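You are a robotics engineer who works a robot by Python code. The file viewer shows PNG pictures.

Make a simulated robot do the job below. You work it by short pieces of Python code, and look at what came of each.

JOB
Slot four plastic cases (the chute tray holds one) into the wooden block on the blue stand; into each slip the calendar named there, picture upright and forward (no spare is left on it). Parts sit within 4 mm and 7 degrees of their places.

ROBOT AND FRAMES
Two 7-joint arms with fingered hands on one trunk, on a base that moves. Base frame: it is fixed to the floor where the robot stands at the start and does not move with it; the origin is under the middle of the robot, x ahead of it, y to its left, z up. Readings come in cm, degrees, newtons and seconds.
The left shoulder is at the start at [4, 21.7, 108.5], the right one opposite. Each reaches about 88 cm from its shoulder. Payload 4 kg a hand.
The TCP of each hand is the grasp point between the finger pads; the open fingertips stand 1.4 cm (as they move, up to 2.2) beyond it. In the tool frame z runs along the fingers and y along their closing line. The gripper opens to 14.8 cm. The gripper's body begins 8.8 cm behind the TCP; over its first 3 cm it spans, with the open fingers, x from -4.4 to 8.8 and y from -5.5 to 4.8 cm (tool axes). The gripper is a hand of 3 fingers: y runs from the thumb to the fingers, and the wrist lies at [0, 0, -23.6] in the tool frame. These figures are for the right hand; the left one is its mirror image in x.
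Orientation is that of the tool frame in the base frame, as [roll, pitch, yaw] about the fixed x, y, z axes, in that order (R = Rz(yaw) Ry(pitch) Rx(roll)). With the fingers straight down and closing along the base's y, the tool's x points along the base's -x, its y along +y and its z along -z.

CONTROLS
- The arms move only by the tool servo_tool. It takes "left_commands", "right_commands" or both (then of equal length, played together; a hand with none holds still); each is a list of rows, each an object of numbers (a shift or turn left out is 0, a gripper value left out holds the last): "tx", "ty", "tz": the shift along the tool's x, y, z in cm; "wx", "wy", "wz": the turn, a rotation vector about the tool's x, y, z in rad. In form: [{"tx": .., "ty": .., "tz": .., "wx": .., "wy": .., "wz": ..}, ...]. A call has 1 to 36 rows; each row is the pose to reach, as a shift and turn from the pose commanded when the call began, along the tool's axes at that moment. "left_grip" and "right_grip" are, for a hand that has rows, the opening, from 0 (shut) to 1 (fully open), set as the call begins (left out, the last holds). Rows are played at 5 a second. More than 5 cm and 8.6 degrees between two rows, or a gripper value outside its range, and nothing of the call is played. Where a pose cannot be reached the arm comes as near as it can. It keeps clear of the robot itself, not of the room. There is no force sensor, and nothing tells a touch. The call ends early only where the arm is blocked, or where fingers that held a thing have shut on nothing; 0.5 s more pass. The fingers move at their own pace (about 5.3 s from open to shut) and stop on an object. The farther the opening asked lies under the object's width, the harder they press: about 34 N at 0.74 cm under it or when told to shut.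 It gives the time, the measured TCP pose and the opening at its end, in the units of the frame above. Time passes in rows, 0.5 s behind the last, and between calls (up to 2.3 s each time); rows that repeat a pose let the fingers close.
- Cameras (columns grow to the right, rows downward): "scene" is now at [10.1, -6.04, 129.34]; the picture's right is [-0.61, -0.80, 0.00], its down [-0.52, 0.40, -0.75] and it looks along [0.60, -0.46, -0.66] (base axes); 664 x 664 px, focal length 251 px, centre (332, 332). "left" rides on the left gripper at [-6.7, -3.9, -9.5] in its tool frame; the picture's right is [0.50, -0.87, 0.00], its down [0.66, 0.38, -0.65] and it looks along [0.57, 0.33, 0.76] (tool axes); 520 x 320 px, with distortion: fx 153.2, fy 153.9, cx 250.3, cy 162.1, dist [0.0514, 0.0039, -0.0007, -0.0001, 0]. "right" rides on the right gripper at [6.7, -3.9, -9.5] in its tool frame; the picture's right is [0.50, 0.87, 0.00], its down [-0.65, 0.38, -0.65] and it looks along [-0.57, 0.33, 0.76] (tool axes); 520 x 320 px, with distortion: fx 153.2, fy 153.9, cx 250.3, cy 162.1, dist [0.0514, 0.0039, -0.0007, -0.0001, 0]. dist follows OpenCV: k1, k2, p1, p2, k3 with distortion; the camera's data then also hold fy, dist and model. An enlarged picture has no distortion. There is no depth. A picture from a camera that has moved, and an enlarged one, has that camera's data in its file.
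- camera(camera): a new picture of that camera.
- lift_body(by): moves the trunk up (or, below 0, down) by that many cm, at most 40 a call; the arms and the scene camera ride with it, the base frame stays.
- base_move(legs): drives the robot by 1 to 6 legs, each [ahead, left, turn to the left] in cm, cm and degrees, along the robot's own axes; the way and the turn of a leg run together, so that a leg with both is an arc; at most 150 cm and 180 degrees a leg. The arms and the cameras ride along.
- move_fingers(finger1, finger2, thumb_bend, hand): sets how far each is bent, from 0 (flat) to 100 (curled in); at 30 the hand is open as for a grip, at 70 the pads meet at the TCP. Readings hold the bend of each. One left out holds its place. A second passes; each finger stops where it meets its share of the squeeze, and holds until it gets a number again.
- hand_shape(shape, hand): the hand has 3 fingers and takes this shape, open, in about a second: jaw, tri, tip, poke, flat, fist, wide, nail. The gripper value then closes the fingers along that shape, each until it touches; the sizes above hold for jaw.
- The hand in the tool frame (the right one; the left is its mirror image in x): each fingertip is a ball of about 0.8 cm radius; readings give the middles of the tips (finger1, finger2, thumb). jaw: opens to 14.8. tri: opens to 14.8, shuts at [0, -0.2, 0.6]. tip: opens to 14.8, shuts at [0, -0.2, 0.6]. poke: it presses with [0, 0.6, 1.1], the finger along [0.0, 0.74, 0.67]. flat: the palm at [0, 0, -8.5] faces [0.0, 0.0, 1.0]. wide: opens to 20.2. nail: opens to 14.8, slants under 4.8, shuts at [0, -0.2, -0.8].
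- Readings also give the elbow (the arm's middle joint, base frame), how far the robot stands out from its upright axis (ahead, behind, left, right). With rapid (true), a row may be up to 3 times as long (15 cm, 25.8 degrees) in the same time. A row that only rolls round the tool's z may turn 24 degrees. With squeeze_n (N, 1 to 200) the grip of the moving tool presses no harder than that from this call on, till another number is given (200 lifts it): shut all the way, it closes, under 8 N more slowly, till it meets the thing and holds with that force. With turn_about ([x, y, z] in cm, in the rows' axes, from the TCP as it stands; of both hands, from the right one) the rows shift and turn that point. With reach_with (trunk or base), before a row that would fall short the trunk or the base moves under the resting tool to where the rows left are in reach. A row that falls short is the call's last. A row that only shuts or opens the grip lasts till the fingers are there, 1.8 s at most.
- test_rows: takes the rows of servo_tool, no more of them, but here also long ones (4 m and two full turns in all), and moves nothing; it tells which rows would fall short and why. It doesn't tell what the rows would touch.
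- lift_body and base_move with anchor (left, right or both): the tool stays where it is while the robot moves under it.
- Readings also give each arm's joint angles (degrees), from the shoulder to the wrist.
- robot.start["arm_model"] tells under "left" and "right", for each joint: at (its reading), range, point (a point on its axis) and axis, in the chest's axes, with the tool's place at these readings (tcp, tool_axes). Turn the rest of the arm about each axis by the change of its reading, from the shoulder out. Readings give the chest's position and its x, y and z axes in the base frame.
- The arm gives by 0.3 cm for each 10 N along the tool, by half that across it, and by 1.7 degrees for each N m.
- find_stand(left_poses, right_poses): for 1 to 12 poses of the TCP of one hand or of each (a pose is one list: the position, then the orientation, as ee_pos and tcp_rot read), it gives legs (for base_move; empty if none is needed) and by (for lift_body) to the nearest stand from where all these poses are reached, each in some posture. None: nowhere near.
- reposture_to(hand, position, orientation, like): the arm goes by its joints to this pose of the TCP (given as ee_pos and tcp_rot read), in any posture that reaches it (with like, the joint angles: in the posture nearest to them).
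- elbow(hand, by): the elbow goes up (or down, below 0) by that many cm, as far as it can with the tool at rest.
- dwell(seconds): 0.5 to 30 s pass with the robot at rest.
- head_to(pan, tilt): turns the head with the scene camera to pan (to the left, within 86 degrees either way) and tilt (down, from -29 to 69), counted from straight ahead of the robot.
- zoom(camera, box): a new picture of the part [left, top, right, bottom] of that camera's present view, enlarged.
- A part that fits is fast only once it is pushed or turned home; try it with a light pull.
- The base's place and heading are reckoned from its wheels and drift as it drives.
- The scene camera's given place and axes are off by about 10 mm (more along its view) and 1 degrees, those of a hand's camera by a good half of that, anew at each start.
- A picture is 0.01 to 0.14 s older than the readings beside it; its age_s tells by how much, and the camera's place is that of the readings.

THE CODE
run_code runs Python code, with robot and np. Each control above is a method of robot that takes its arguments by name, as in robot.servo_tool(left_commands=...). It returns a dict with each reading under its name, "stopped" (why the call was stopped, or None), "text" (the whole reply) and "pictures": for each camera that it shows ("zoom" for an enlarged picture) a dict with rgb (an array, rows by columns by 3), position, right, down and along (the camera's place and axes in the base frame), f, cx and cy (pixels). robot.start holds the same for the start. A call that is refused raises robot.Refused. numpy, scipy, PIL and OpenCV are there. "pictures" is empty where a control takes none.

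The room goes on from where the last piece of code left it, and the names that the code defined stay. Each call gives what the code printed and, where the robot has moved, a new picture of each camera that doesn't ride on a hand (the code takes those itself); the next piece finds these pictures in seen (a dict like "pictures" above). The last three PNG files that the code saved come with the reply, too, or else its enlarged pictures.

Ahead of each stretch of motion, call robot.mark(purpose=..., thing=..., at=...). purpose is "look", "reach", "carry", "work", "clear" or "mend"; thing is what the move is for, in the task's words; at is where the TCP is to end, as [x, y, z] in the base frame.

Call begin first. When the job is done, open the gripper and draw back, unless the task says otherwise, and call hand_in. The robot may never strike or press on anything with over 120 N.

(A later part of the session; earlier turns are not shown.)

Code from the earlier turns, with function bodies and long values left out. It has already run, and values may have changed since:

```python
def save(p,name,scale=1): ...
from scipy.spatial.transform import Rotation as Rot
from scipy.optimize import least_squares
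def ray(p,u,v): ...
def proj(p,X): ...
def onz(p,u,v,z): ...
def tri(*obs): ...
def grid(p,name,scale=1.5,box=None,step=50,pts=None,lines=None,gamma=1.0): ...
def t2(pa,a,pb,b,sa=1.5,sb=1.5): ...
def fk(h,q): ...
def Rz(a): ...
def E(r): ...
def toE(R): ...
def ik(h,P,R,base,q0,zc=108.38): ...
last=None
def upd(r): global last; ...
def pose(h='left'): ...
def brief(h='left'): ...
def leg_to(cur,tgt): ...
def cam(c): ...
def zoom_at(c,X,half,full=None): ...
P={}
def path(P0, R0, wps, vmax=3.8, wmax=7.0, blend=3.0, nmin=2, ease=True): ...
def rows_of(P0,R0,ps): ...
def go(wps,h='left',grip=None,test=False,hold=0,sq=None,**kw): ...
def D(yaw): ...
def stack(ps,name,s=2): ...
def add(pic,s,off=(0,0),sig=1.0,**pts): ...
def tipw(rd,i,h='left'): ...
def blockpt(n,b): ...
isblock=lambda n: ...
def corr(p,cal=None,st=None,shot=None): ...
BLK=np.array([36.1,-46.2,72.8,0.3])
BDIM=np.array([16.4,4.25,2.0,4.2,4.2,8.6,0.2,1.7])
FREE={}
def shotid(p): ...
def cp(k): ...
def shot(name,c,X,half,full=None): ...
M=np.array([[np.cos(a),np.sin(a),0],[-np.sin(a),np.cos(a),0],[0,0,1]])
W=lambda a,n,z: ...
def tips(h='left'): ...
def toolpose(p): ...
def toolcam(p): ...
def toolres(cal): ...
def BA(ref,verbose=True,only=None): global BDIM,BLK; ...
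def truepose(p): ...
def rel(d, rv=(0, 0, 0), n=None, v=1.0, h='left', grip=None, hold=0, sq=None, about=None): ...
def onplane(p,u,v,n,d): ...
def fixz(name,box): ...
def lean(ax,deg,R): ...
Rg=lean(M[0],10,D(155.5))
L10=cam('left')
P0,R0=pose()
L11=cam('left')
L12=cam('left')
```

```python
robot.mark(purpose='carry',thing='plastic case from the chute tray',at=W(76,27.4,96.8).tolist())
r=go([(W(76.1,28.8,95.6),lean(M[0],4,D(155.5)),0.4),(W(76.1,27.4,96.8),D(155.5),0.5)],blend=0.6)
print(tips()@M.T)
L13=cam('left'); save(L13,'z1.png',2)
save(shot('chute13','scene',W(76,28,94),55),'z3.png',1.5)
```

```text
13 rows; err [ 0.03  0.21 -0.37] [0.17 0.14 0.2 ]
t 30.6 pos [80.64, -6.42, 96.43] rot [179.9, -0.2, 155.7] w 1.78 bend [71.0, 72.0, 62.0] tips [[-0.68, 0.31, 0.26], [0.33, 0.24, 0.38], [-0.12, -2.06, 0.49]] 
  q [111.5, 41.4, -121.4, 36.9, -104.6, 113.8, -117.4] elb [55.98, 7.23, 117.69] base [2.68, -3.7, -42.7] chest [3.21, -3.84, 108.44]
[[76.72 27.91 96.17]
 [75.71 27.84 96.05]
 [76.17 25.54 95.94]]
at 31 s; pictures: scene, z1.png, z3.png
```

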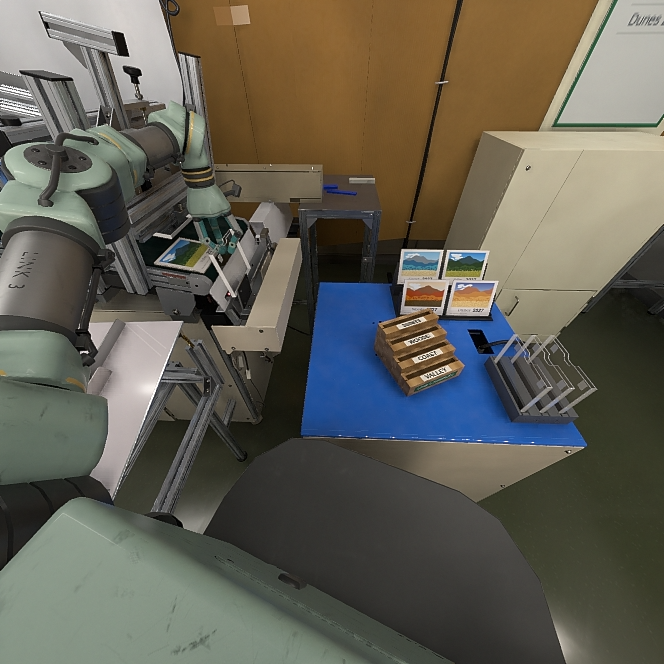

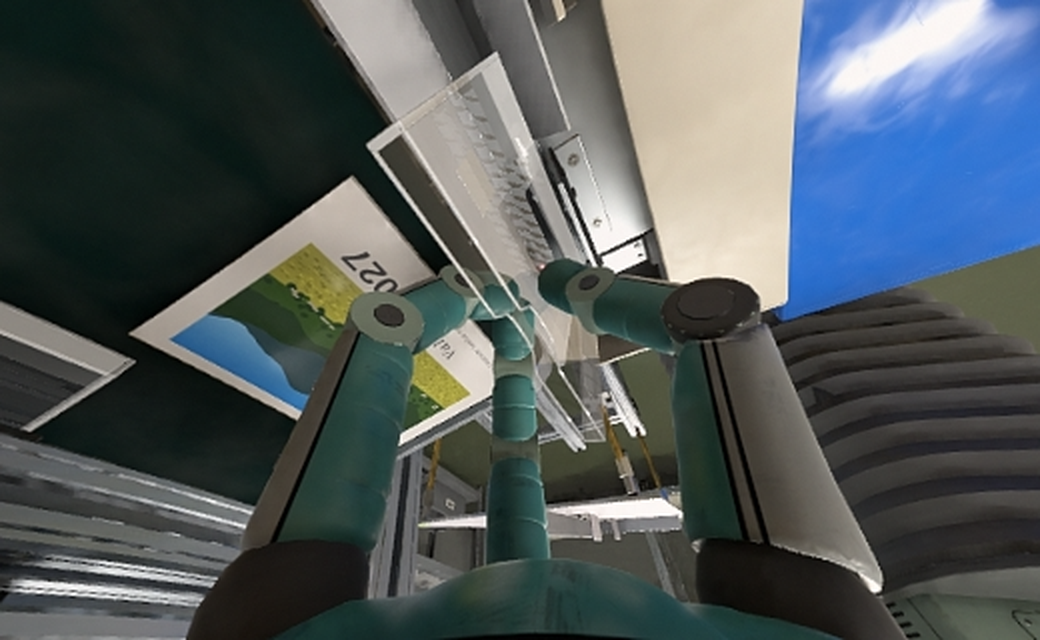

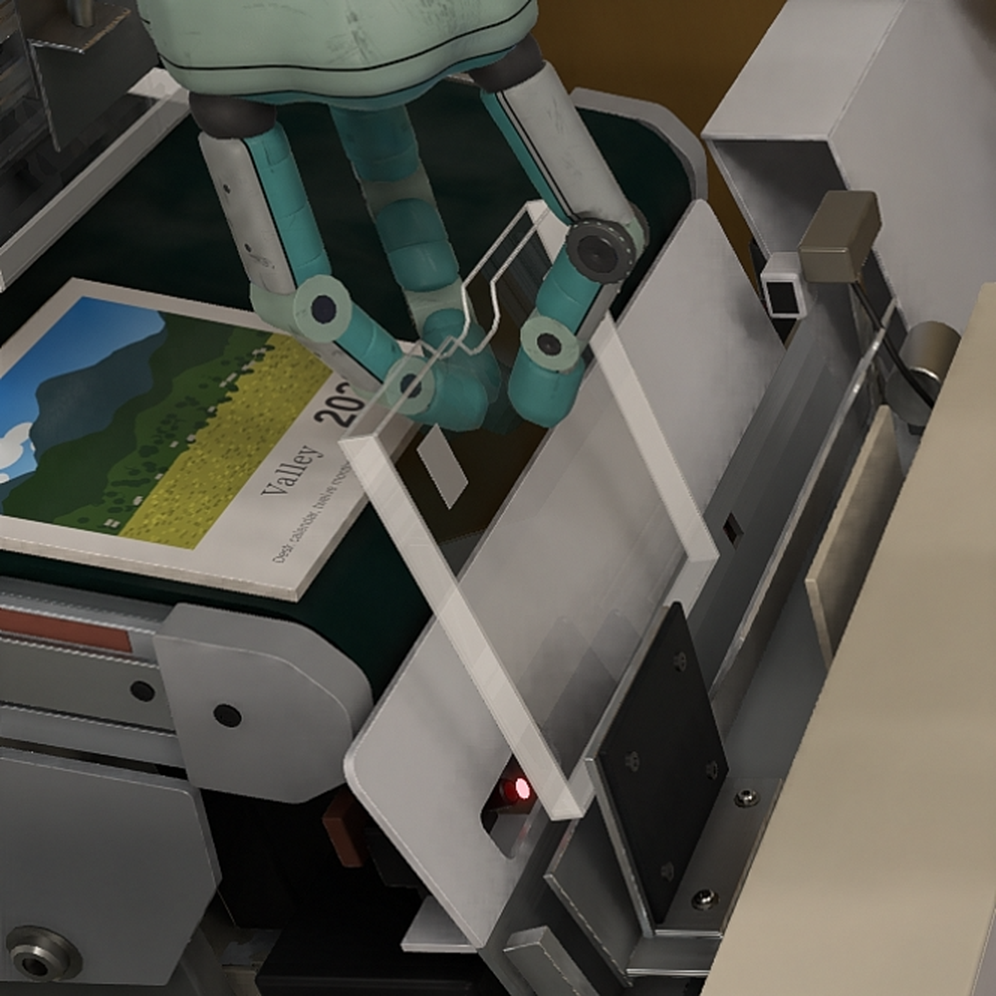

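```python
BOXH=[150,15,330,126]
a=fixz('L13a',BOXH)
r=go([(W(75.5,27.3,99.5),D(155.5),1.5),(W(72,26.5,102),D(155.5),1.5)],blend=1.5)
b=fixz('L14a',BOXH); stack([a,b],'z1.png')
save(shot('chute14','scene',W(72,26,97),55),'z3.png',1.5)
```

```text
6 rows; err [-0.01  0.1  -0.04] [-0.17 -0.36 -0.2 ]
t 32.2 pos [76.5, -5.64, 101.96] rot [-180.0, 0.4, 155.3] w 1.78 bend [71.0, 72.0, 62.0] tips [[-0.68, 0.31, 0.26], [0.33, 0.24, 0.38], [0.02, -1.98, 0.34]] 
  q [122.9, 47.1, -123.0, 54.7, -107.9, 118.2, -109.5] elb [54.98, 12.26, 121.28] base [2.68, -3.7, -42.7] chest [3.19, -3.82, 108.44]
at 32 s; pictures: scene, z1.png, z3.png
```

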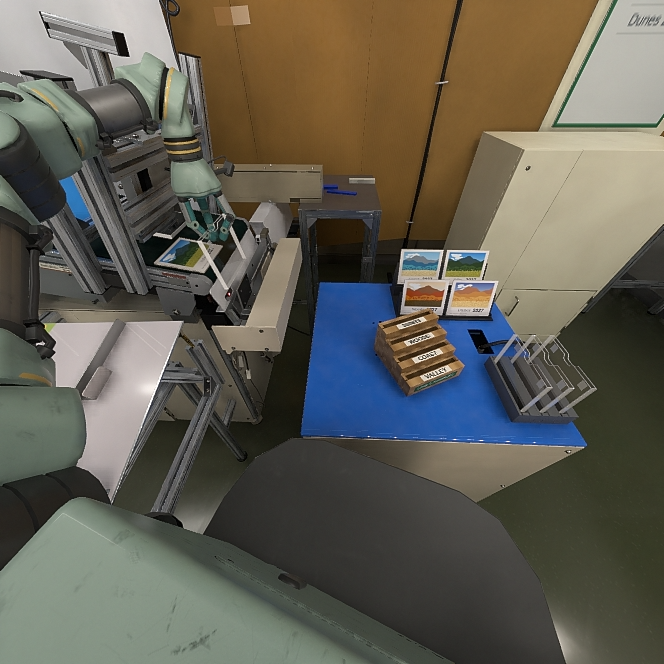

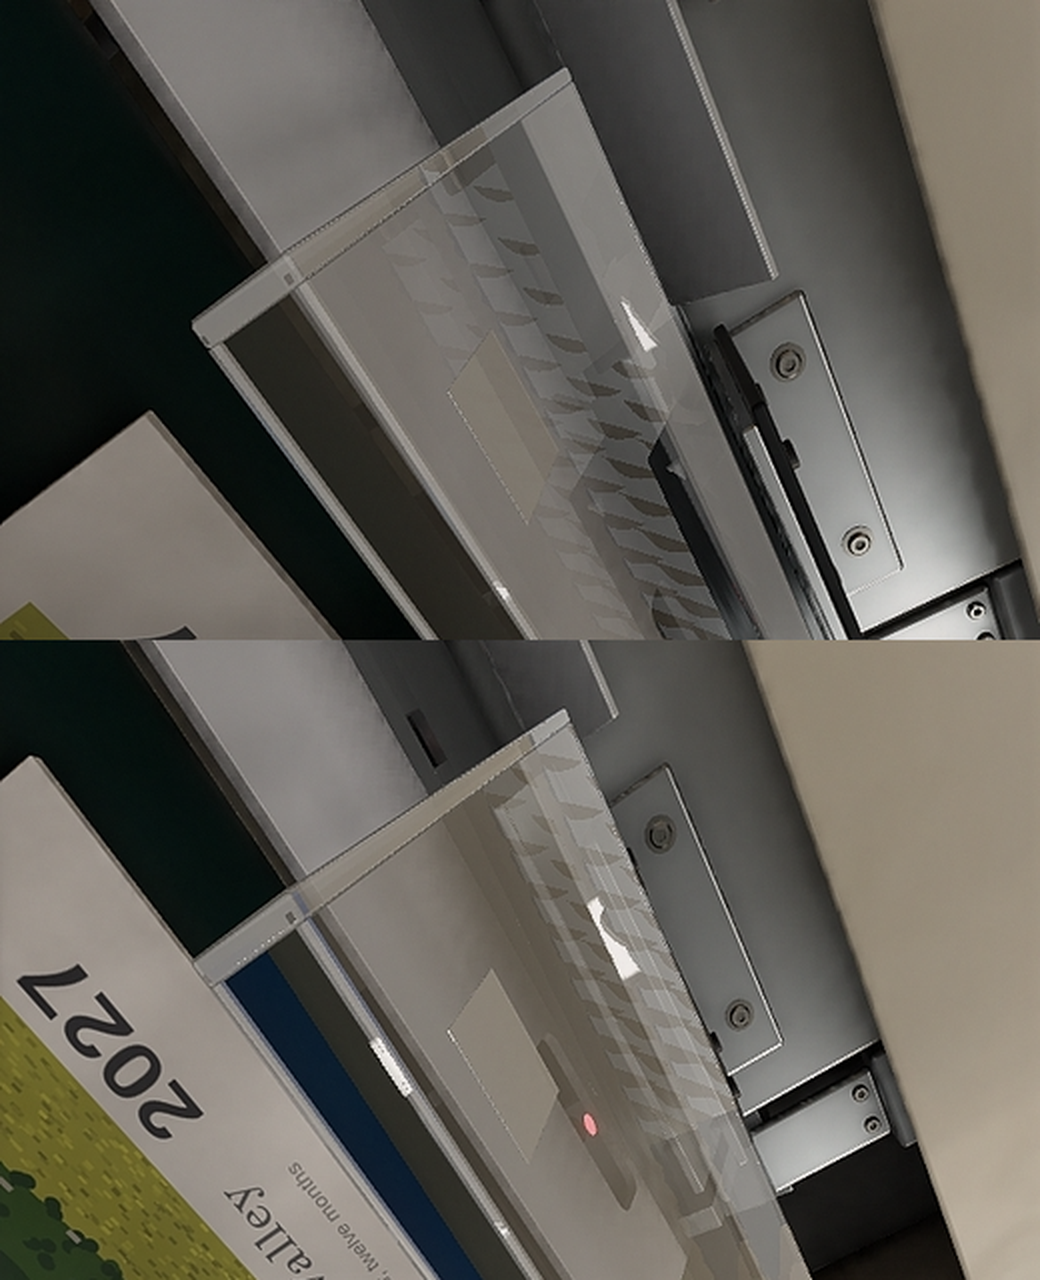

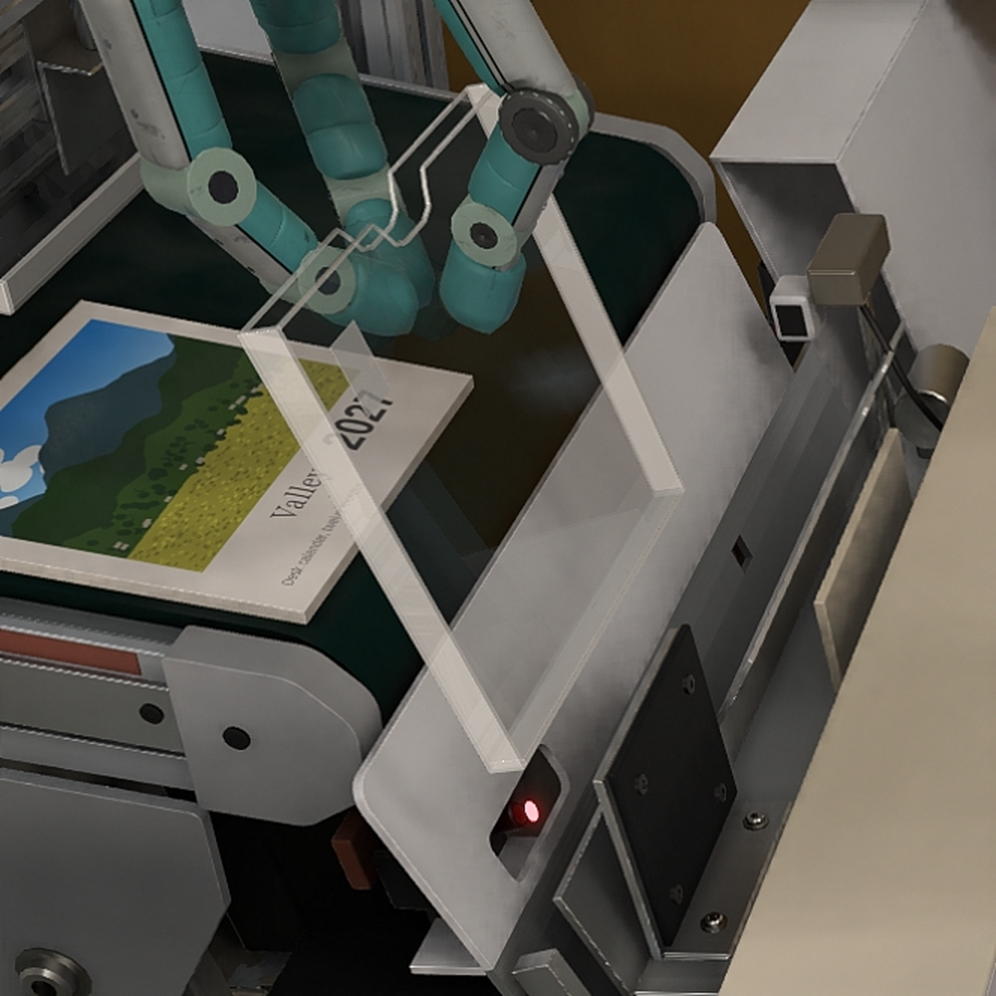

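```python
CASE=np.array([14.3,1.0,12.46])
def cor(s,dim): return np.array([{'-':-.5,'+':.5}[c] for c in s])*dim
def fitbox(obs,dim,t0,R0=np.eye(3),freedim=(),nuis=0.1,prior=None,quiet=False):
    # obs: list of (camera in the wanted frame, scale, offset, nuisance?, {corner or edge name: uv or list of uv}); '0' marks the running axis of an edge
    ns=[i for i,o in enumerate(obs) if o[3]]; grp={}
    for i in ns: grp.setdefault(tuple(np.round(obs[i][0]['position'],2)),len(grp))
    def un(x):
        d=np.array(dim,float).copy()
        for j,k in enumerate(freedim): d[k]+=x[6+j]
        return np.array(t0)+x[:3],Rot.from_rotvec(np.radians(x[3:6])).as_matrix()@R0,d
    def f(x,det=False):
        t,R,d=un(x); out=[];names=[]; b=6+len(freedim)
        for i,(q,s,off,nu,pts) in enumerate(obs):
            q=dict(q)
            if nu: g=grp[tuple(np.round(q['position'],2))]; q['position']=q['position']+x[b+3*g:b+3*g+3]
            for nme,uv in pts.items():
                uv=(np.atleast_2d(uv)-off)/s
                if '0' in nme:
                    A,Bq=[t+R@cor(nme.replace('0',c),d) for c in '-+']; nn=np.cross(A-q['position'],Bq-q['position']); nn/=np.linalg.norm(nn)
                    for u in uv: out.append(q['f']*nn@ray(q,*u)[1]); names.append((i,nme))
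                else: out+=list(proj(q,t+R@cor(nme,d))[0]-uv[0]); names+=[(i,nme)]*2
        if det: return names,np.array(out)
        return np.r_[np.array(out)/0.7,x[b:]/nuis,(x[:6]/prior if prior is not None else [])]
    s=least_squares(f,np.zeros(6+len(freedim)+3*len(grp))); t,R,d=un(s.x); sd=np.sqrt(np.diag(np.linalg.pinv(s.jac.T@s.jac)))
    nm,e=f(s.x,True)
    if not quiet: print('t',t,'rv',s.x[3:6],'dim',d,'sd',sd[:6],'nuis',s.x[6+len(freedim):],'rms %.2f'%np.sqrt((e**2).mean()),[(a,round(float(b),1)) for a,b in zip(nm,e) if abs(b)>1.5])
    return t,R,d
def bestpose(p):
    t,R=toolpose(p); rd=p['read']; return (t+np.array(rd['left_ee_pos']))/2, Rot.from_matrix([R,E(rd['left_tcp_rot'])]).mean().as_matrix()
def inframe(q,t,R):
    q=dict(q); q.update(position=R.T@(q['position']-t),right=R.T@q['right'],down=R.T@q['down'],along=R.T@q['along']); return q
tt,RR=bestpose(P['L14a'])
HC=fitbox([(toolcam(P['L14a']),2,(0,640),False,{'-+-':(192,963),'---':(285,891),'--+':(566,708),'0-+':(808,1279),'0--':(541,1279),'0+-':(421,1279)}),
 (inframe(cp('chute14'),tt,RR),1.5,(0,0),True,{'++-':(239,333),'+--':(277,328),'+++':(488,772),'+-+':(524,767),'-+-':(465,86),'--+':(685,490)})],CASE,[0,-0.9,5],freedim=(0,1,2))
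lg=leg_to(last['robot x, y, heading'],[-12,-42,-28]); print(lg)
robot.mark(purpose='carry',thing='plastic case from the chute tray',at=[39.5,-46.6,90])
r=upd(robot.base_move(legs=[lg])); brief(); STAND=2
r=upd(robot.head_to(pan=14,tilt=45))
```

```text
t [-0.02 -1.46  4.12] rv [9.11 0.44 1.6 ] dim [14.28  1.03 12.39] sd [0.03 0.02 0.07 0.11 0.09 0.12] nuis [-0.   -0.11  0.15] rms 0.66 [((0, '0--'), -1.5)]
[10.213714007596847, -39.84132893635616, 14.700000000000001]
t 35.2 pos [60.08, -25.01, 101.91] rot [180.0, 0.1, 169.5] w 1.76 bend [71.0, 72.0, 62.0] tips [[-0.68, 0.31, 0.26], [0.33, 0.24, 0.38], [0.02, -1.98, 0.34]] 
  q [122.8, 47.0, -123.0, 54.6, -107.9, 118.2, -109.6] elb [34.5, -12.86, 121.29] base [-11.67, -41.06, -28.2] chest [-11.23, -41.27, 108.42]
at 36 s; pictures: scene
```

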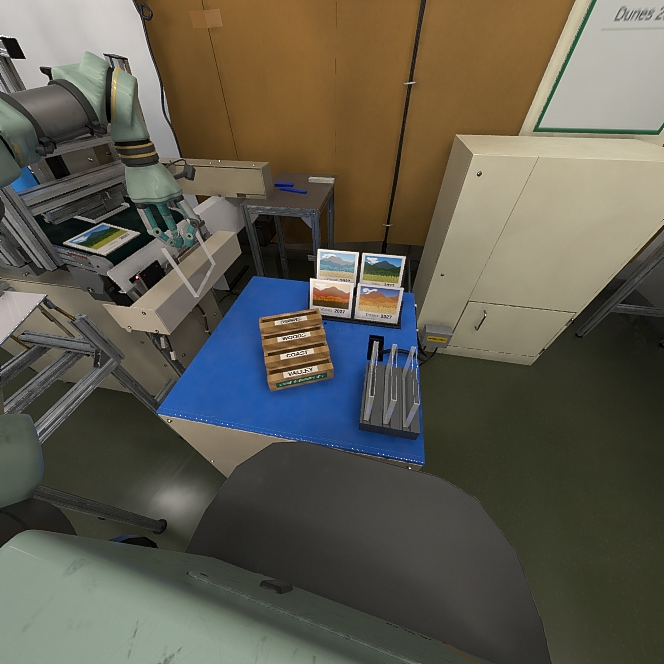

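```python
S15=seen['scene']
save(shot('block15','scene',[44,-46.5,78],55,S15),'z1.png',1.5)
save(shot('rack15','scene',[26,-66,79],55,S15),'z2.png',1.5)
save(shot('cal15','scene',[65,-70,82],55,S15),'z3.png',1.5)
R15=cam('right')
shot('Rblock15','right',[44,-46.5,79],45,R15); shot('Rrack15','right',[26,-66,80],50,R15); shot('Rcal15','right',[65,-70,82],50,R15);
```

```text
at 36 s; pictures: z1.png, z2.png, z3.png
```

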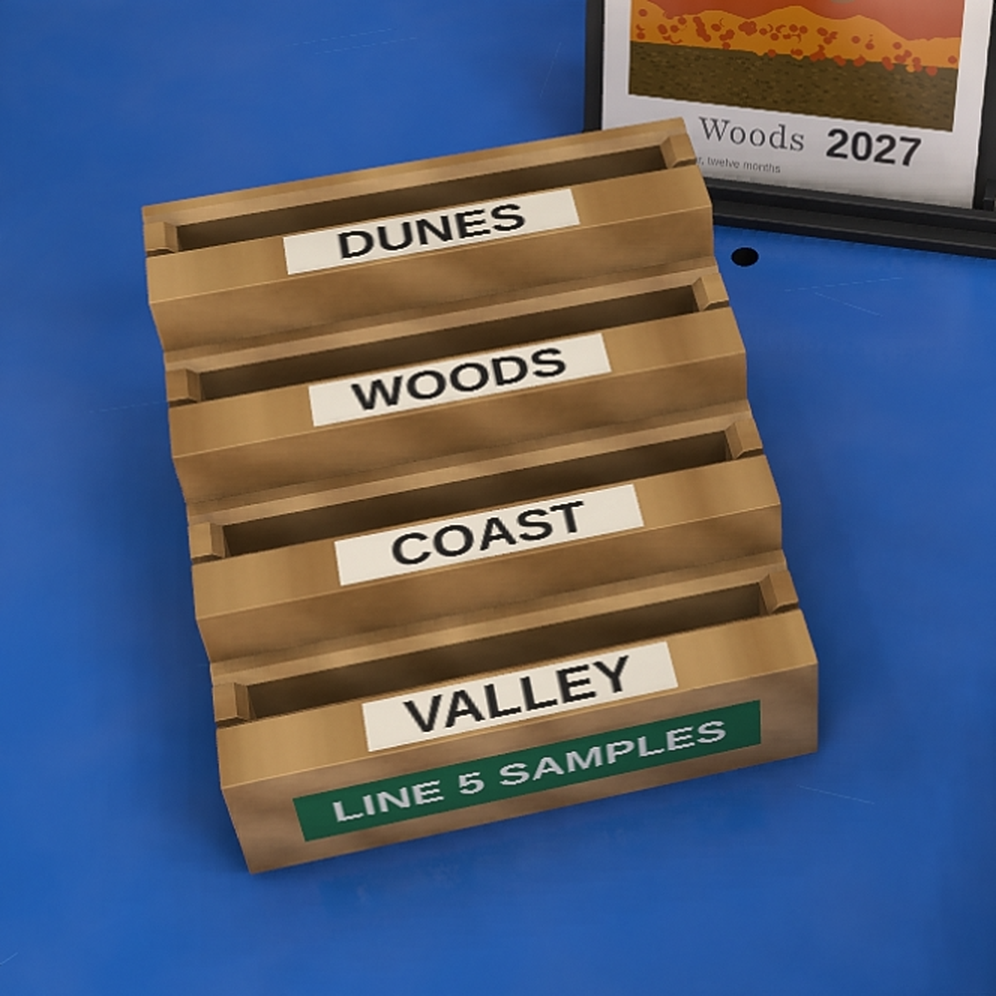

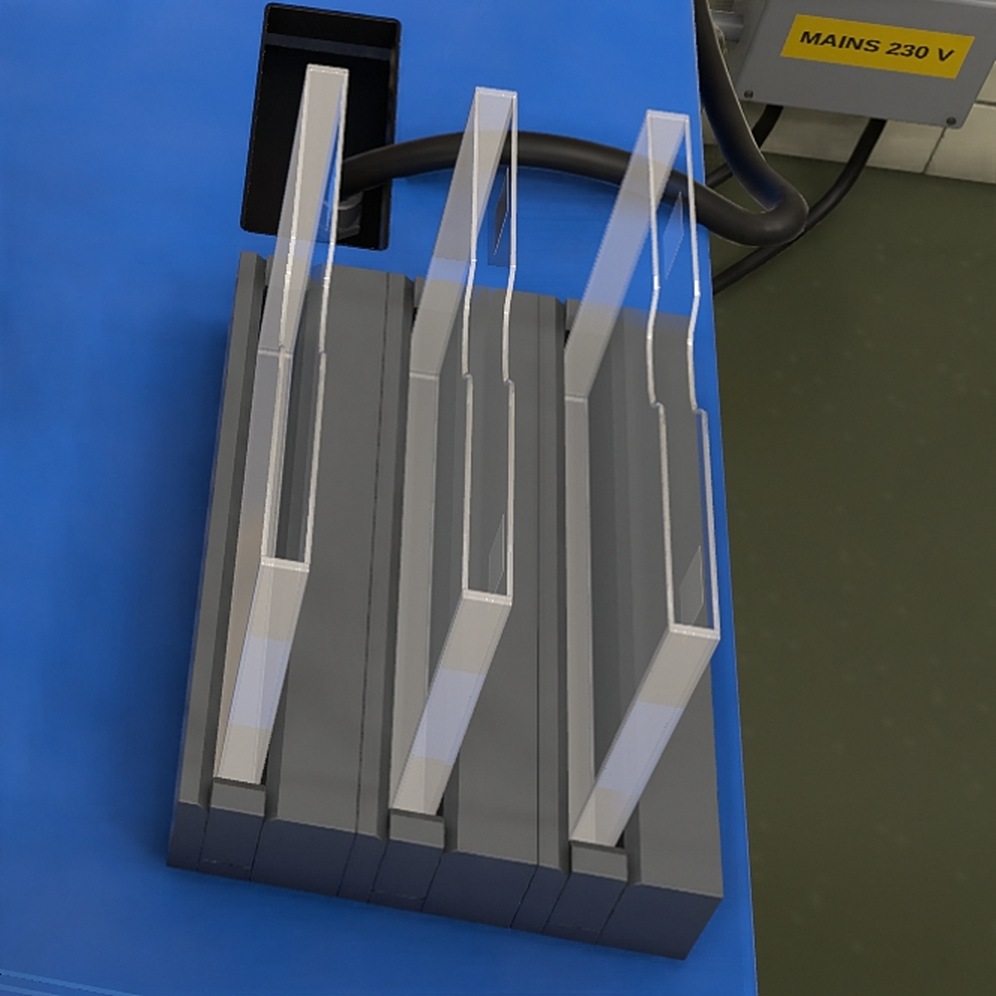

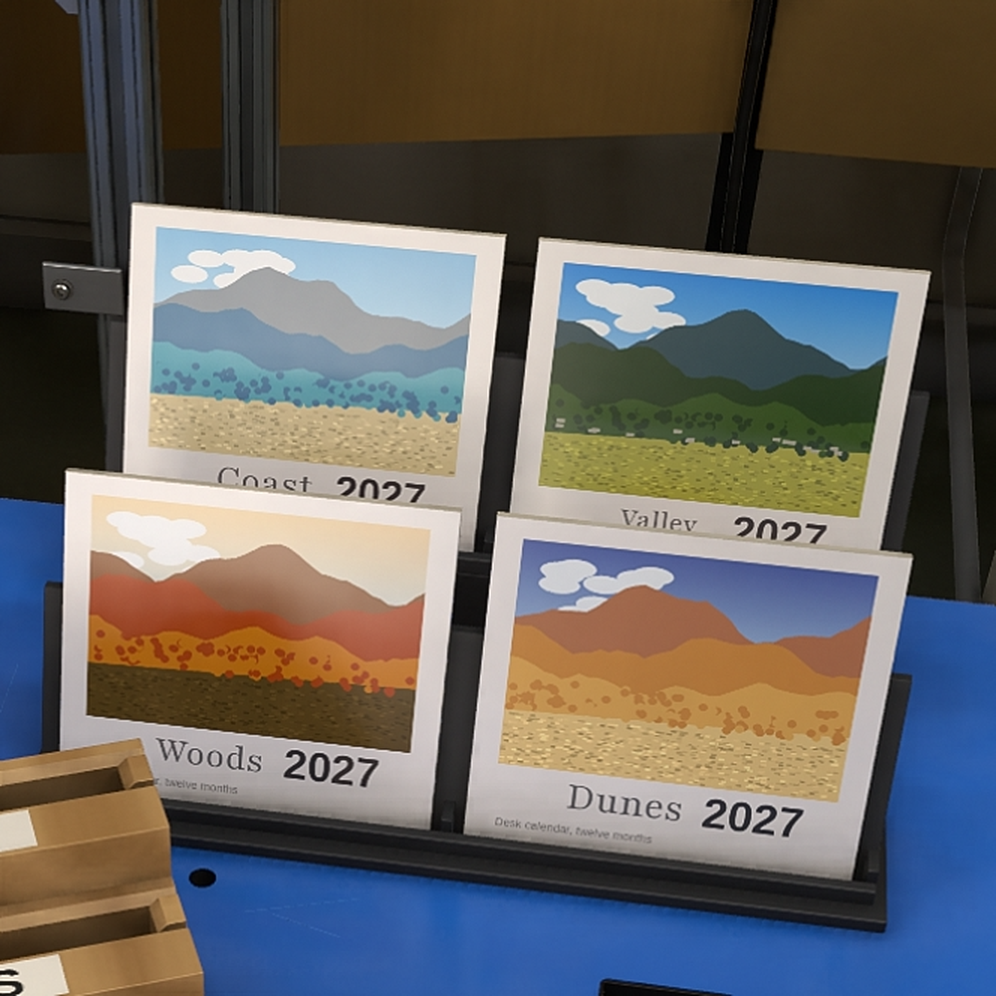

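```python
stack([P['Rblock15'],P['Rrack15']],'z1.png'); save(P['Rcal15'],'z2.png',2); save(P['cal3'],'z3.png',1.5)
```

```text
at 36 s; pictures: z1.png, z2.png, z3.png
```

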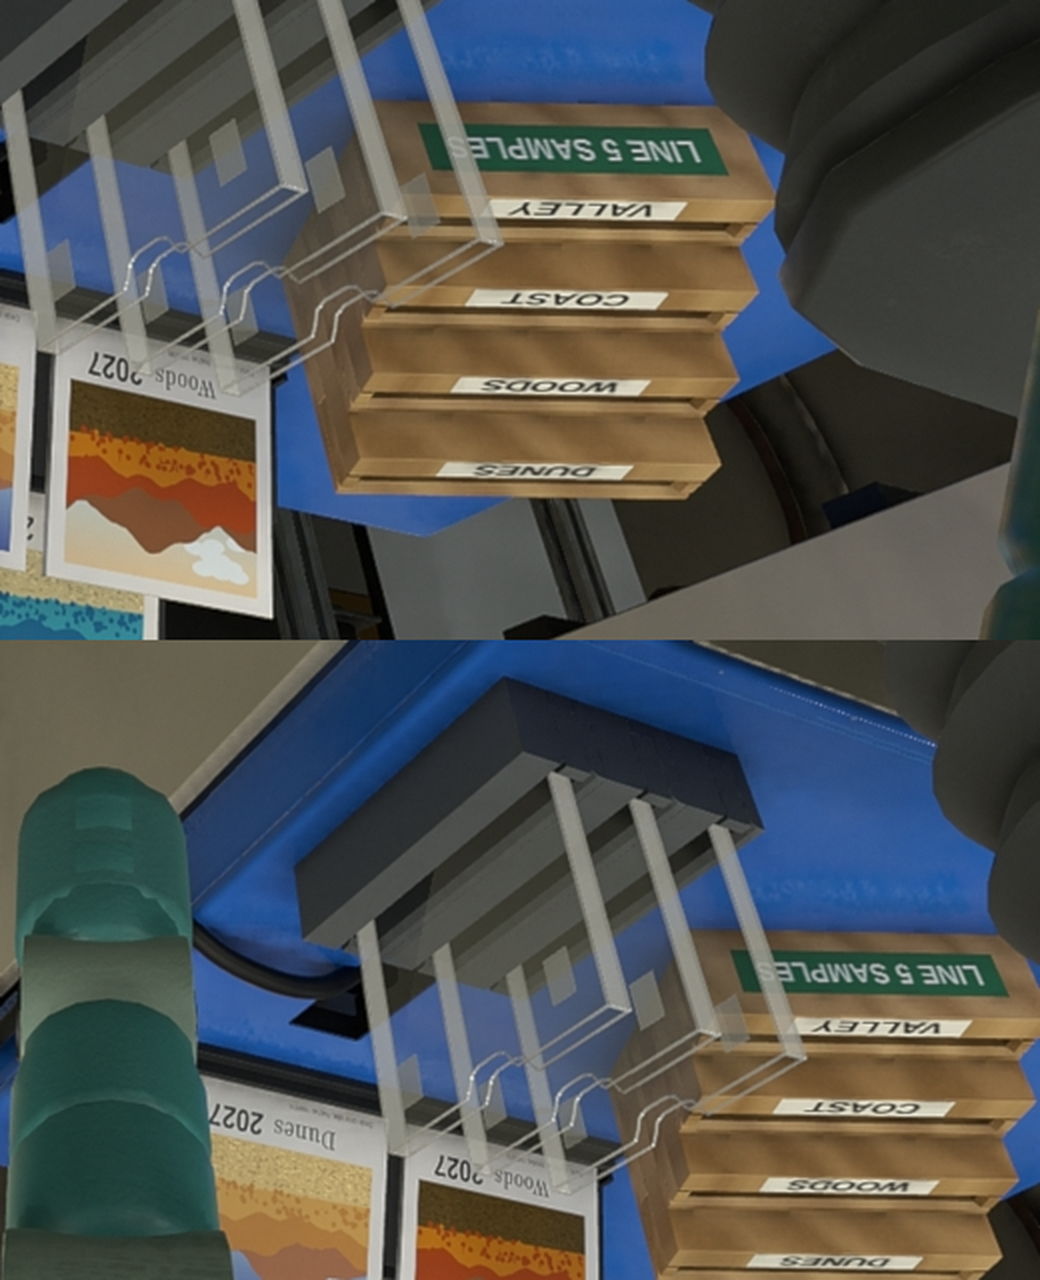

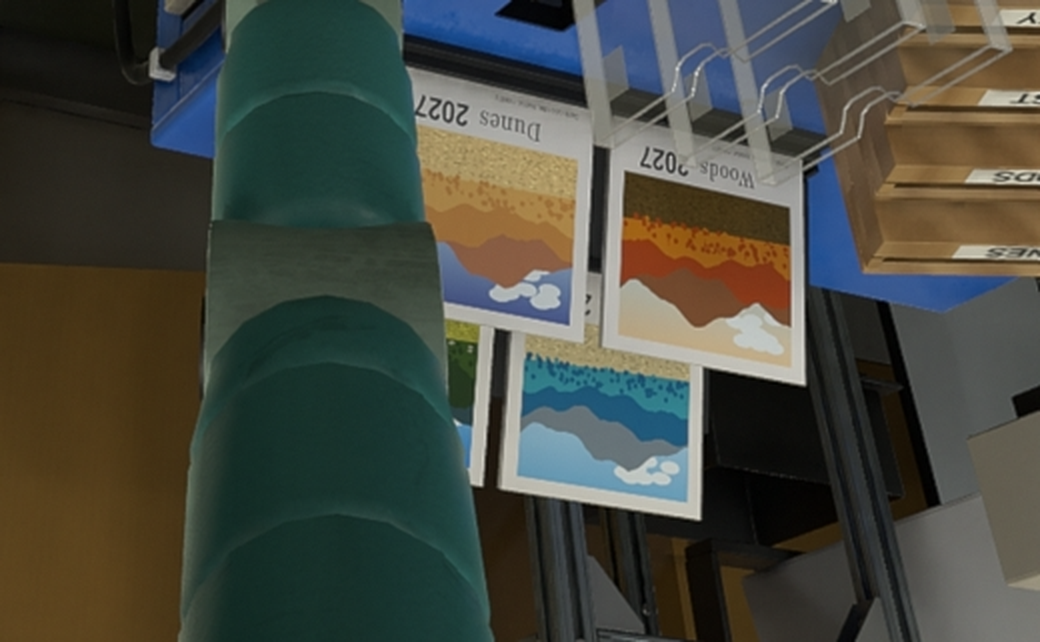

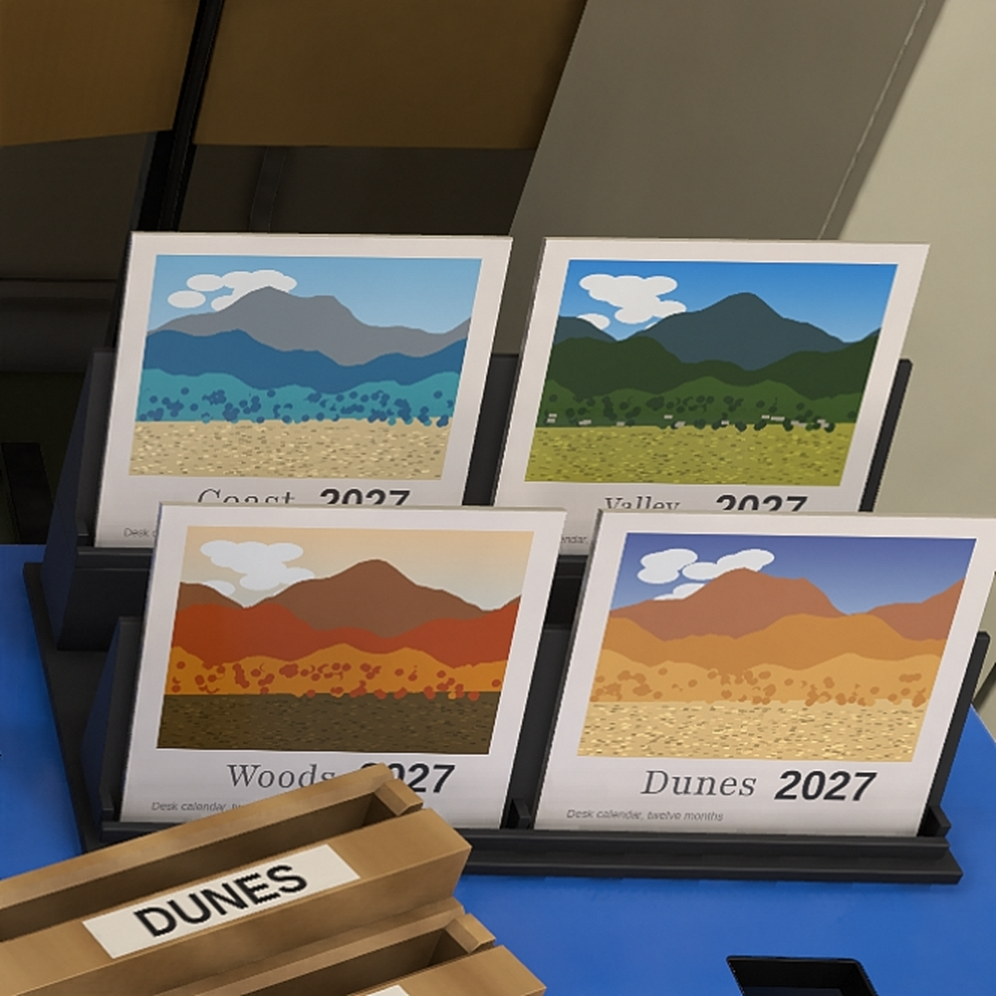

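```python
add('block15',1.5,botFL=(251,875),botFR=(817,751),t1FL=(222,788),t1FR=(817,661),t2FL=(197,620),t2FR=(780,502),t3FL=(173,459),t3FR=(745,350),t4FL=(150,304),t4FR=(712,205),t4BL=(142,207),t4BR=(682,117),
    l1FL=(368,752),l1BL=(361,705),l1FR=(678,686),l1BR=(667,641),l2FL=(341,586),l2BL=(335,543),l2FR=(644,526),l2BR=(633,484),l3FL=(314,427),l3BL=(309,387),l3FR=(611,371),l3BR=(601,333),l4FL=(289,275),l4BL=(284,238),l4FR=(580,223),l4BR=(570,187))
add('Rblock15',2,t1FL=(774,200),t2FL=(757,290),t3FL=(739,379),t4FL=(721,464),t4BL=(688,499),t4BR=(338,493),l1FL=(688,202),l1BL=(674,220),l2FL=(669,292),l2BL=(655,309),l2FR=(474,290),l2BR=(464,306),l3FL=(651,380),l3BL=(638,395),l3FR=(460,377),l3BR=(450,392),l4FL=(634,465),l4BL=(622,479),l4FR=(446,462),l4BR=(436,476))
add('rack15',1.5,r1NL=(260,563),r1NR=(309,568),r1FL=(307,65),r1FR=(349,69),r2NL=(462,597),r2NR=(512,602),r2FL=(476,88),r2FR=(518,92),r3NL=(669,631),r3NR=(720,636),r3FL=(647,111),r3FR=(689,114),rkNLb=(167,865),rkNRb=(684,960),rkNRt=(723,897),rkNLt=(176,802))
add('Rrack15',2,off=(0,640),r1NL=(807,1058),r1NR=(786,1053),r2NL=(721,1035),r2NR=(698,1030),r3NL=(632,1011),r3NR=(609,1006),rkNLb=(737,755),rkNRb=(503,677),rkNRt=(524,752),rkNLt=(765,828),rkFRt=(305,942))
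add('cal15',1.5,CpTL=(157,226),CpTR=(477,254),CpBL=(148,447),CpBR=(455,475),VpTL=(564,262),VpTR=(898,291),VpBL=(539,485),VpBR=(859,518),WpTL=(93,494),WpTR=(430,530),WpBL=(86,714),WpBR=(410,753),DpTL=(523,538),DpTR=(879,576),DpBL=(498,762),DpBR=(838,802),
    CcTL=(132,206),CcTR=(505,238),VcTL=(540,241),VcTR=(931,275),WcTL=(66,473),WcTR=(460,513),DcTL=(498,517),DcTR=(913,559))
add('cal3',1.5,CpTL=(157,254),CpTR=(481,259),CpBL=(129,475),CpBR=(441,479),VpTL=(569,260),VpTR=(897,264),VpBL=(524,482),VpBR=(840,486),WpTL=(187,527),WpTR=(532,532),WpBL=(157,748),WpBR=(488,755),DpTL=(626,533),DpTR=(977,538),DpBL=(577,755),DpBR=(913,761),
    CcTL=(133,236),CcTR=(513,241),VcTL=(547,241),VcTR=(931,246),WcTL=(162,507),WcTR=(566,513),DcTL=(603,513))
add('Rcal15',2,WpTL=(792,369),WpTR=(617,336),WpBL=(790,206),WpBR=(624,171),CpTL=(687,503),CpTR=(517,476),DpTL=(571,326),DpBL=(578,159),WcTL=(806,384),WcTR=(603,346),CcTL=(700,518),CcTR=(502,487),DcTL=(584,341),VcTL=(483,485))
BA(2,False,only=lambda k,n: not(k in('L4',) or n in('calNR','calFL')))
for n in sorted(FREE):
    if n[0] in 'rCVWD': print(n,FREE[n])
def toblk(X): return Rz(-BLK[3])@(np.array(X)-BLK[:3])
def fromblk(X): return BLK[:3]+Rz(BLK[3])@np.array(X,float)
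ztop=lambda i: BLK[2]+BDIM[3]+BDIM[2]*i
q=cp('Lblock2')
for i,uvs in ((3,[(168,233),(221,250),(226,282),(170,265),(241,285)]),(0,[(776,381),(816,392),(814,414),(773,402),(823,416)])):
    for uv in uvs: print(i,uv,toblk(onz(q,uv[0]/2,uv[1]/2,ztop(i)))-[i*BDIM[1],0,0])
q=cp('Lblock3')
for uv in [(551,679),(556,708),(569,709),(594,747),(606,755),(427,718),(444,748),(446,833),(472,864),(469,932),(486,958)]:
    print(uv,toblk(onplane(q,uv[0]/2,(uv[1]-640)/2,Rz(BLK[3])[:,1],Rz(BLK[3])[:,1]@fromblk([0,BDIM[0]/2,0]))))
q=cp('block15')
for uv in [(248,683),(759,587),(236,681),(767,575)]: print(uv,toblk(onz(q,uv[0]/1.5,uv[1]/1.5,ztop(0)-(0.3 if uv[0] in(248,759) else 0))))
```

```text
scene [ 0.4  -0.18  0.64 -0.99 -0.19  0.01] +- [0.12 0.11 0.12 0.09 0.09 0.08]
left [-0.36  0.23 -0.09  0.08 -0.82  0.07] +- [0.04 0.1  0.07 0.14 0.1  0.09]
right [-0.08  0.09  0.29  0.17 -0.38 -0.16] +- [0.18 0.17 0.16 0.1  0.1  0.09]
BLK [ 35.95 -46.23  72.08   0.08] [0.14 0.13 0.11 0.12] BDIM [16.36  4.21  1.99  4.36  4.15  8.51  0.16  1.76]
stand 0 [ 0.25  0.4  -0.52]
stand 1 [ 0.15  0.32 -0.  ]
L4far rms 0.39 [] [ 0.05  0.08  0.03 -0.01  0.02 -0.04]
L4mid rms 0.59 [] [ 0.05  0.08  0.03 -0.01  0.02 -0.04]
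L4near rms 0.86 [] [ 0.05  0.08  0.03 -0.01  0.02 -0.04]
L5mid rms 0.33 [] [-0.15  0.11 -0.01  0.01 -0.02  0.07]
L5near rms 0.42 [] [-0.15  0.11 -0.01  0.01 -0.02  0.07]
L5tab rms 0.43 [] [-0.15  0.11 -0.01  0.01 -0.02  0.07]
L9bot rms 0.73 [] [-0.06  0.06  0.08  0.01  0.02 -0.01]
L9top rms 0.46 [] [-0.06  0.06  0.08  0.01  0.02 -0.01]
Lblock2 rms 0.50 [] [-0.05 -0.04 -0.03 -0.02  0.02  0.  ]
Lblock3 rms 0.57 [] [ 0.1   0.08 -0.03  0.02 -0.03 -0.02]
Lchute3 rms 0.72 [] [ 0.1   0.08 -0.03  0.02 -0.03 -0.02]
Rblock0 rms 0.63 [] [ 0.06 -0.04  0.01 -0.03 -0.04  0.01]
Rblock15 rms 0.87 [('t1FL', 2.6)] [-0.09  0.08  0.    0.05  0.05  0.03]
Rblock2 rms 1.08 [('t2FL', 2.1), ('t3FL', 2.3)] [ 0.07 -0.04 -0.06 -0.01 -0.03 -0.04]
Rcal15 rms 0.54 [] [-0.09  0.08  0.    0.05  0.05  0.03]
Rrack0 rms 0.47 [] [-0.01 -0.01  0.04 -0.01 -0.    0.  ]
Rrack15 rms 0.62 [] [-0.09  0.08  0.    0.05  0.05  0.03]
Rrack2 rms 0.94 [('r3NL', 2.1)] [ 0.07 -0.04 -0.06 -0.01 -0.03 -0.04]
block0 rms 0.84 [] [-0.05  0.05  0.01 -0.    0.04 -0.03]
block15 rms 0.67 [] [ 0.05 -0.13 -0.02  0.03  0.04  0.  ]
block2 rms 0.92 [] [-0.03  0.08  0.01  0.   -0.05  0.  ]
cal15 rms 0.29 [] [ 0.05 -0.13 -0.02  0.03  0.04  0.  ]
cal3 rms 0.27 [] [ 0.03  0.02  0.    0.01  0.   -0.02]
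chute3 rms 0.53 [] [ 0.03  0.02  0.    0.01  0.   -0.02]
chute4 rms 1.82 [('plk', 2.6), ('tip4_0', 3.1), ('tip4_1', 3.1), ('tip4_2', 4.8)] [ 0.01  0.    0.   -0.03 -0.01  0.04]
chute5 rms 0.44 [] [ 0.03 -0.01 -0.01 -0.   -0.01  0.01]
chute9 rms 0.49 [] [ 0.03 -0.01 -0.01 -0.   -0.01  0.01]
hand3 rms 2.73 [('tip3_0', 3.5), ('tip3_1', 2.5), ('tip3_2', 2.0)] [ 0.03  0.02  0.    0.01  0.   -0.02]
rack0 rms 0.80 [] [-0.05  0.05  0.01 -0.    0.04 -0.03]
rack15 rms 0.89 [] [ 0.05 -0.13 -0.02  0.03  0.04  0.  ]
rack2 rms 0.86 [('r2NL', 1.9)] [-0.03  0.08  0.01  0.   -0.05  0.  ]
tool [-0.11 -0.24 -0.06 -0.59  0.38 -0.25]
CcTL [ 75.53 -59.24  87.71]
CcTR [ 69.85 -71.56  87.74]
CpBL [ 72.3  -58.79  79.65]
CpBR [ 67.53 -69.45  79.68]
CpTL [ 74.95 -60.01  87.13]
CpTR [ 70.14 -70.63  87.1 ]
DcTL [ 59.2  -68.06  83.76]
DpBL [ 56.05 -67.65  75.67]
DpBR [ 51.12 -78.22  75.76]
DpTL [ 58.59 -68.76  83.19]
DpTR [ 53.71 -79.39  83.2 ]
VcTL [ 69.37 -72.69  87.74]
VcTR [ 63.7  -85.02  87.76]
VpBL [ 66.27 -72.31  79.58]
VpBR [ 61.34 -82.88  79.64]
VpTL [ 68.81 -73.45  87.12]
VpTR [ 63.95 -84.03  87.15]
WcTL [ 65.33 -54.57  83.77]
WcTR [ 59.69 -66.9   83.79]
WpBL [ 62.2  -54.19  75.65]
WpBR [ 57.32 -64.8   75.65]
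WpTL [ 64.74 -55.34  83.15]
WpTR [ 59.94 -65.96  83.12]
r1FL [ 34.76 -63.69  85.29]
r1FR [ 34.37 -64.64  85.28]
r1NL [ 21.88 -57.72  85.25]
r1NR [ 21.41 -58.64  85.35]
r2NL [ 20.09 -61.53  85.3 ]
r2NR [ 19.64 -62.45  85.35]
r3FL [ 31.26 -71.35  85.24]
r3FR [ 30.78 -72.21  85.35]
r3NL [ 18.29 -65.33  85.31]
r3NR [ 17.86 -66.25  85.37]
rdot [76.86  2.46 89.67]
rkFRt [ 30.84 -74.66  75.94]
rkNLb [ 21.13 -56.43  72.16]
rkNLt [ 21.11 -56.4   75.86]
rkNRb [ 15.8  -67.79  72.33]
rkNRt [ 15.85 -67.8   75.96]
3 (168, 233) [ 3.32  7.58 10.34]
3 (221, 250) [ 2.23  7.57 10.34]
3 (226, 282) [ 2.23  8.18 10.34]
3 (170, 265) [ 3.4   8.21 10.34]
3 (241, 285) [ 1.91  8.14 10.34]
0 (776, 381) [3.37 7.67 4.36]
0 (816, 392) [2.21 7.61 4.36]
0 (814, 414) [2.17 8.18 4.36]
0 (773, 402) [3.38 8.22 4.36]
0 (823, 416) [1.91 8.15 4.36]
(551, 679) [12.6   8.18  8.4 ]
(556, 708) [11.78  8.18  8.06]
(569, 709) [11.73  8.18  8.33]
(594, 747) [10.6   8.18  8.28]
(606, 755) [10.35  8.18  8.42]
(427, 718) [11.65  8.18  4.75]
(444, 748) [10.65  8.18  4.58]
(446, 833) [7.55 8.18 2.67]
(472, 864) [6.35 8.18 2.71]
(469, 932) [3.27 8.18 0.73]
(486, 958) [2.09 8.18 0.57]
(248, 683) [3.49 7.27 4.06]
(759, 587) [ 3.19 -7.26  4.06]
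(236, 681) [3.41 7.56 4.36]
(767, 575) [ 3.33 -7.54  4.36]
at 36 s; pictures: none, as the robot has not moved
```

```python
SX=2.78
def slotpose(i,above,H=12.4,dx=0,dy=0):
    return fromblk([SX+i*BDIM[1]+dx,dy,BDIM[3]+i*BDIM[2]+above+H/2]), D(90+BLK[3])
def toolfor(objpose,inhand):
    R=objpose[1]@inhand[1].T; return objpose[0]-R@inhand[0],R
Pt,Rt=toolfor(slotpose(0,1.0),HC); print(Pt,toE(Rt))
wps=[(Pt+[0,0,7],Rt),(Pt,Rt,1.8)]
go(wps,test=True)
robot.mark(purpose='carry',thing='plastic case to the VALLEY slot',at=Pt.tolist())
r=go(wps)
L16=cam('left'); a=fixz('L16a',BOXH); stack([L16,a],'z1.png')
save(shot('s16','scene',[38.7,-46.2,82],55),'z3.png',1.5)
```

```text
[ 39.52 -46.14  87.94] [170.9    0.56  91.64]
18 every row is in reach
left fingertips at the last pose, as now bent (base frame): [[39.8, -46.9, 87.7], [39.8, -45.8, 87.7], [37.7, -46.3, 87.1]]
18 rows; err [-0.01 -0.26  0.01] [-0.14 -0.    0.16]
t 40.8 pos [39.51, -46.4, 87.95] rot [170.9, 0.7, 91.8] w 1.86 bend [71.0, 72.0, 62.0] tips [[-0.75, 0.17, 0.36], [0.41, 0.2, 0.29], [0.05, -2.1, 0.53]] 
  q [110.4, 39.5, -112.3, 115.6, -116.2, 91.5, -102.9] elb [37.32, -18.82, 117.93] base [-11.67, -41.05, -28.2] chest [-11.29, -41.3, 108.33]
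at 41 s; pictures: scene, z1.png, z3.png
```

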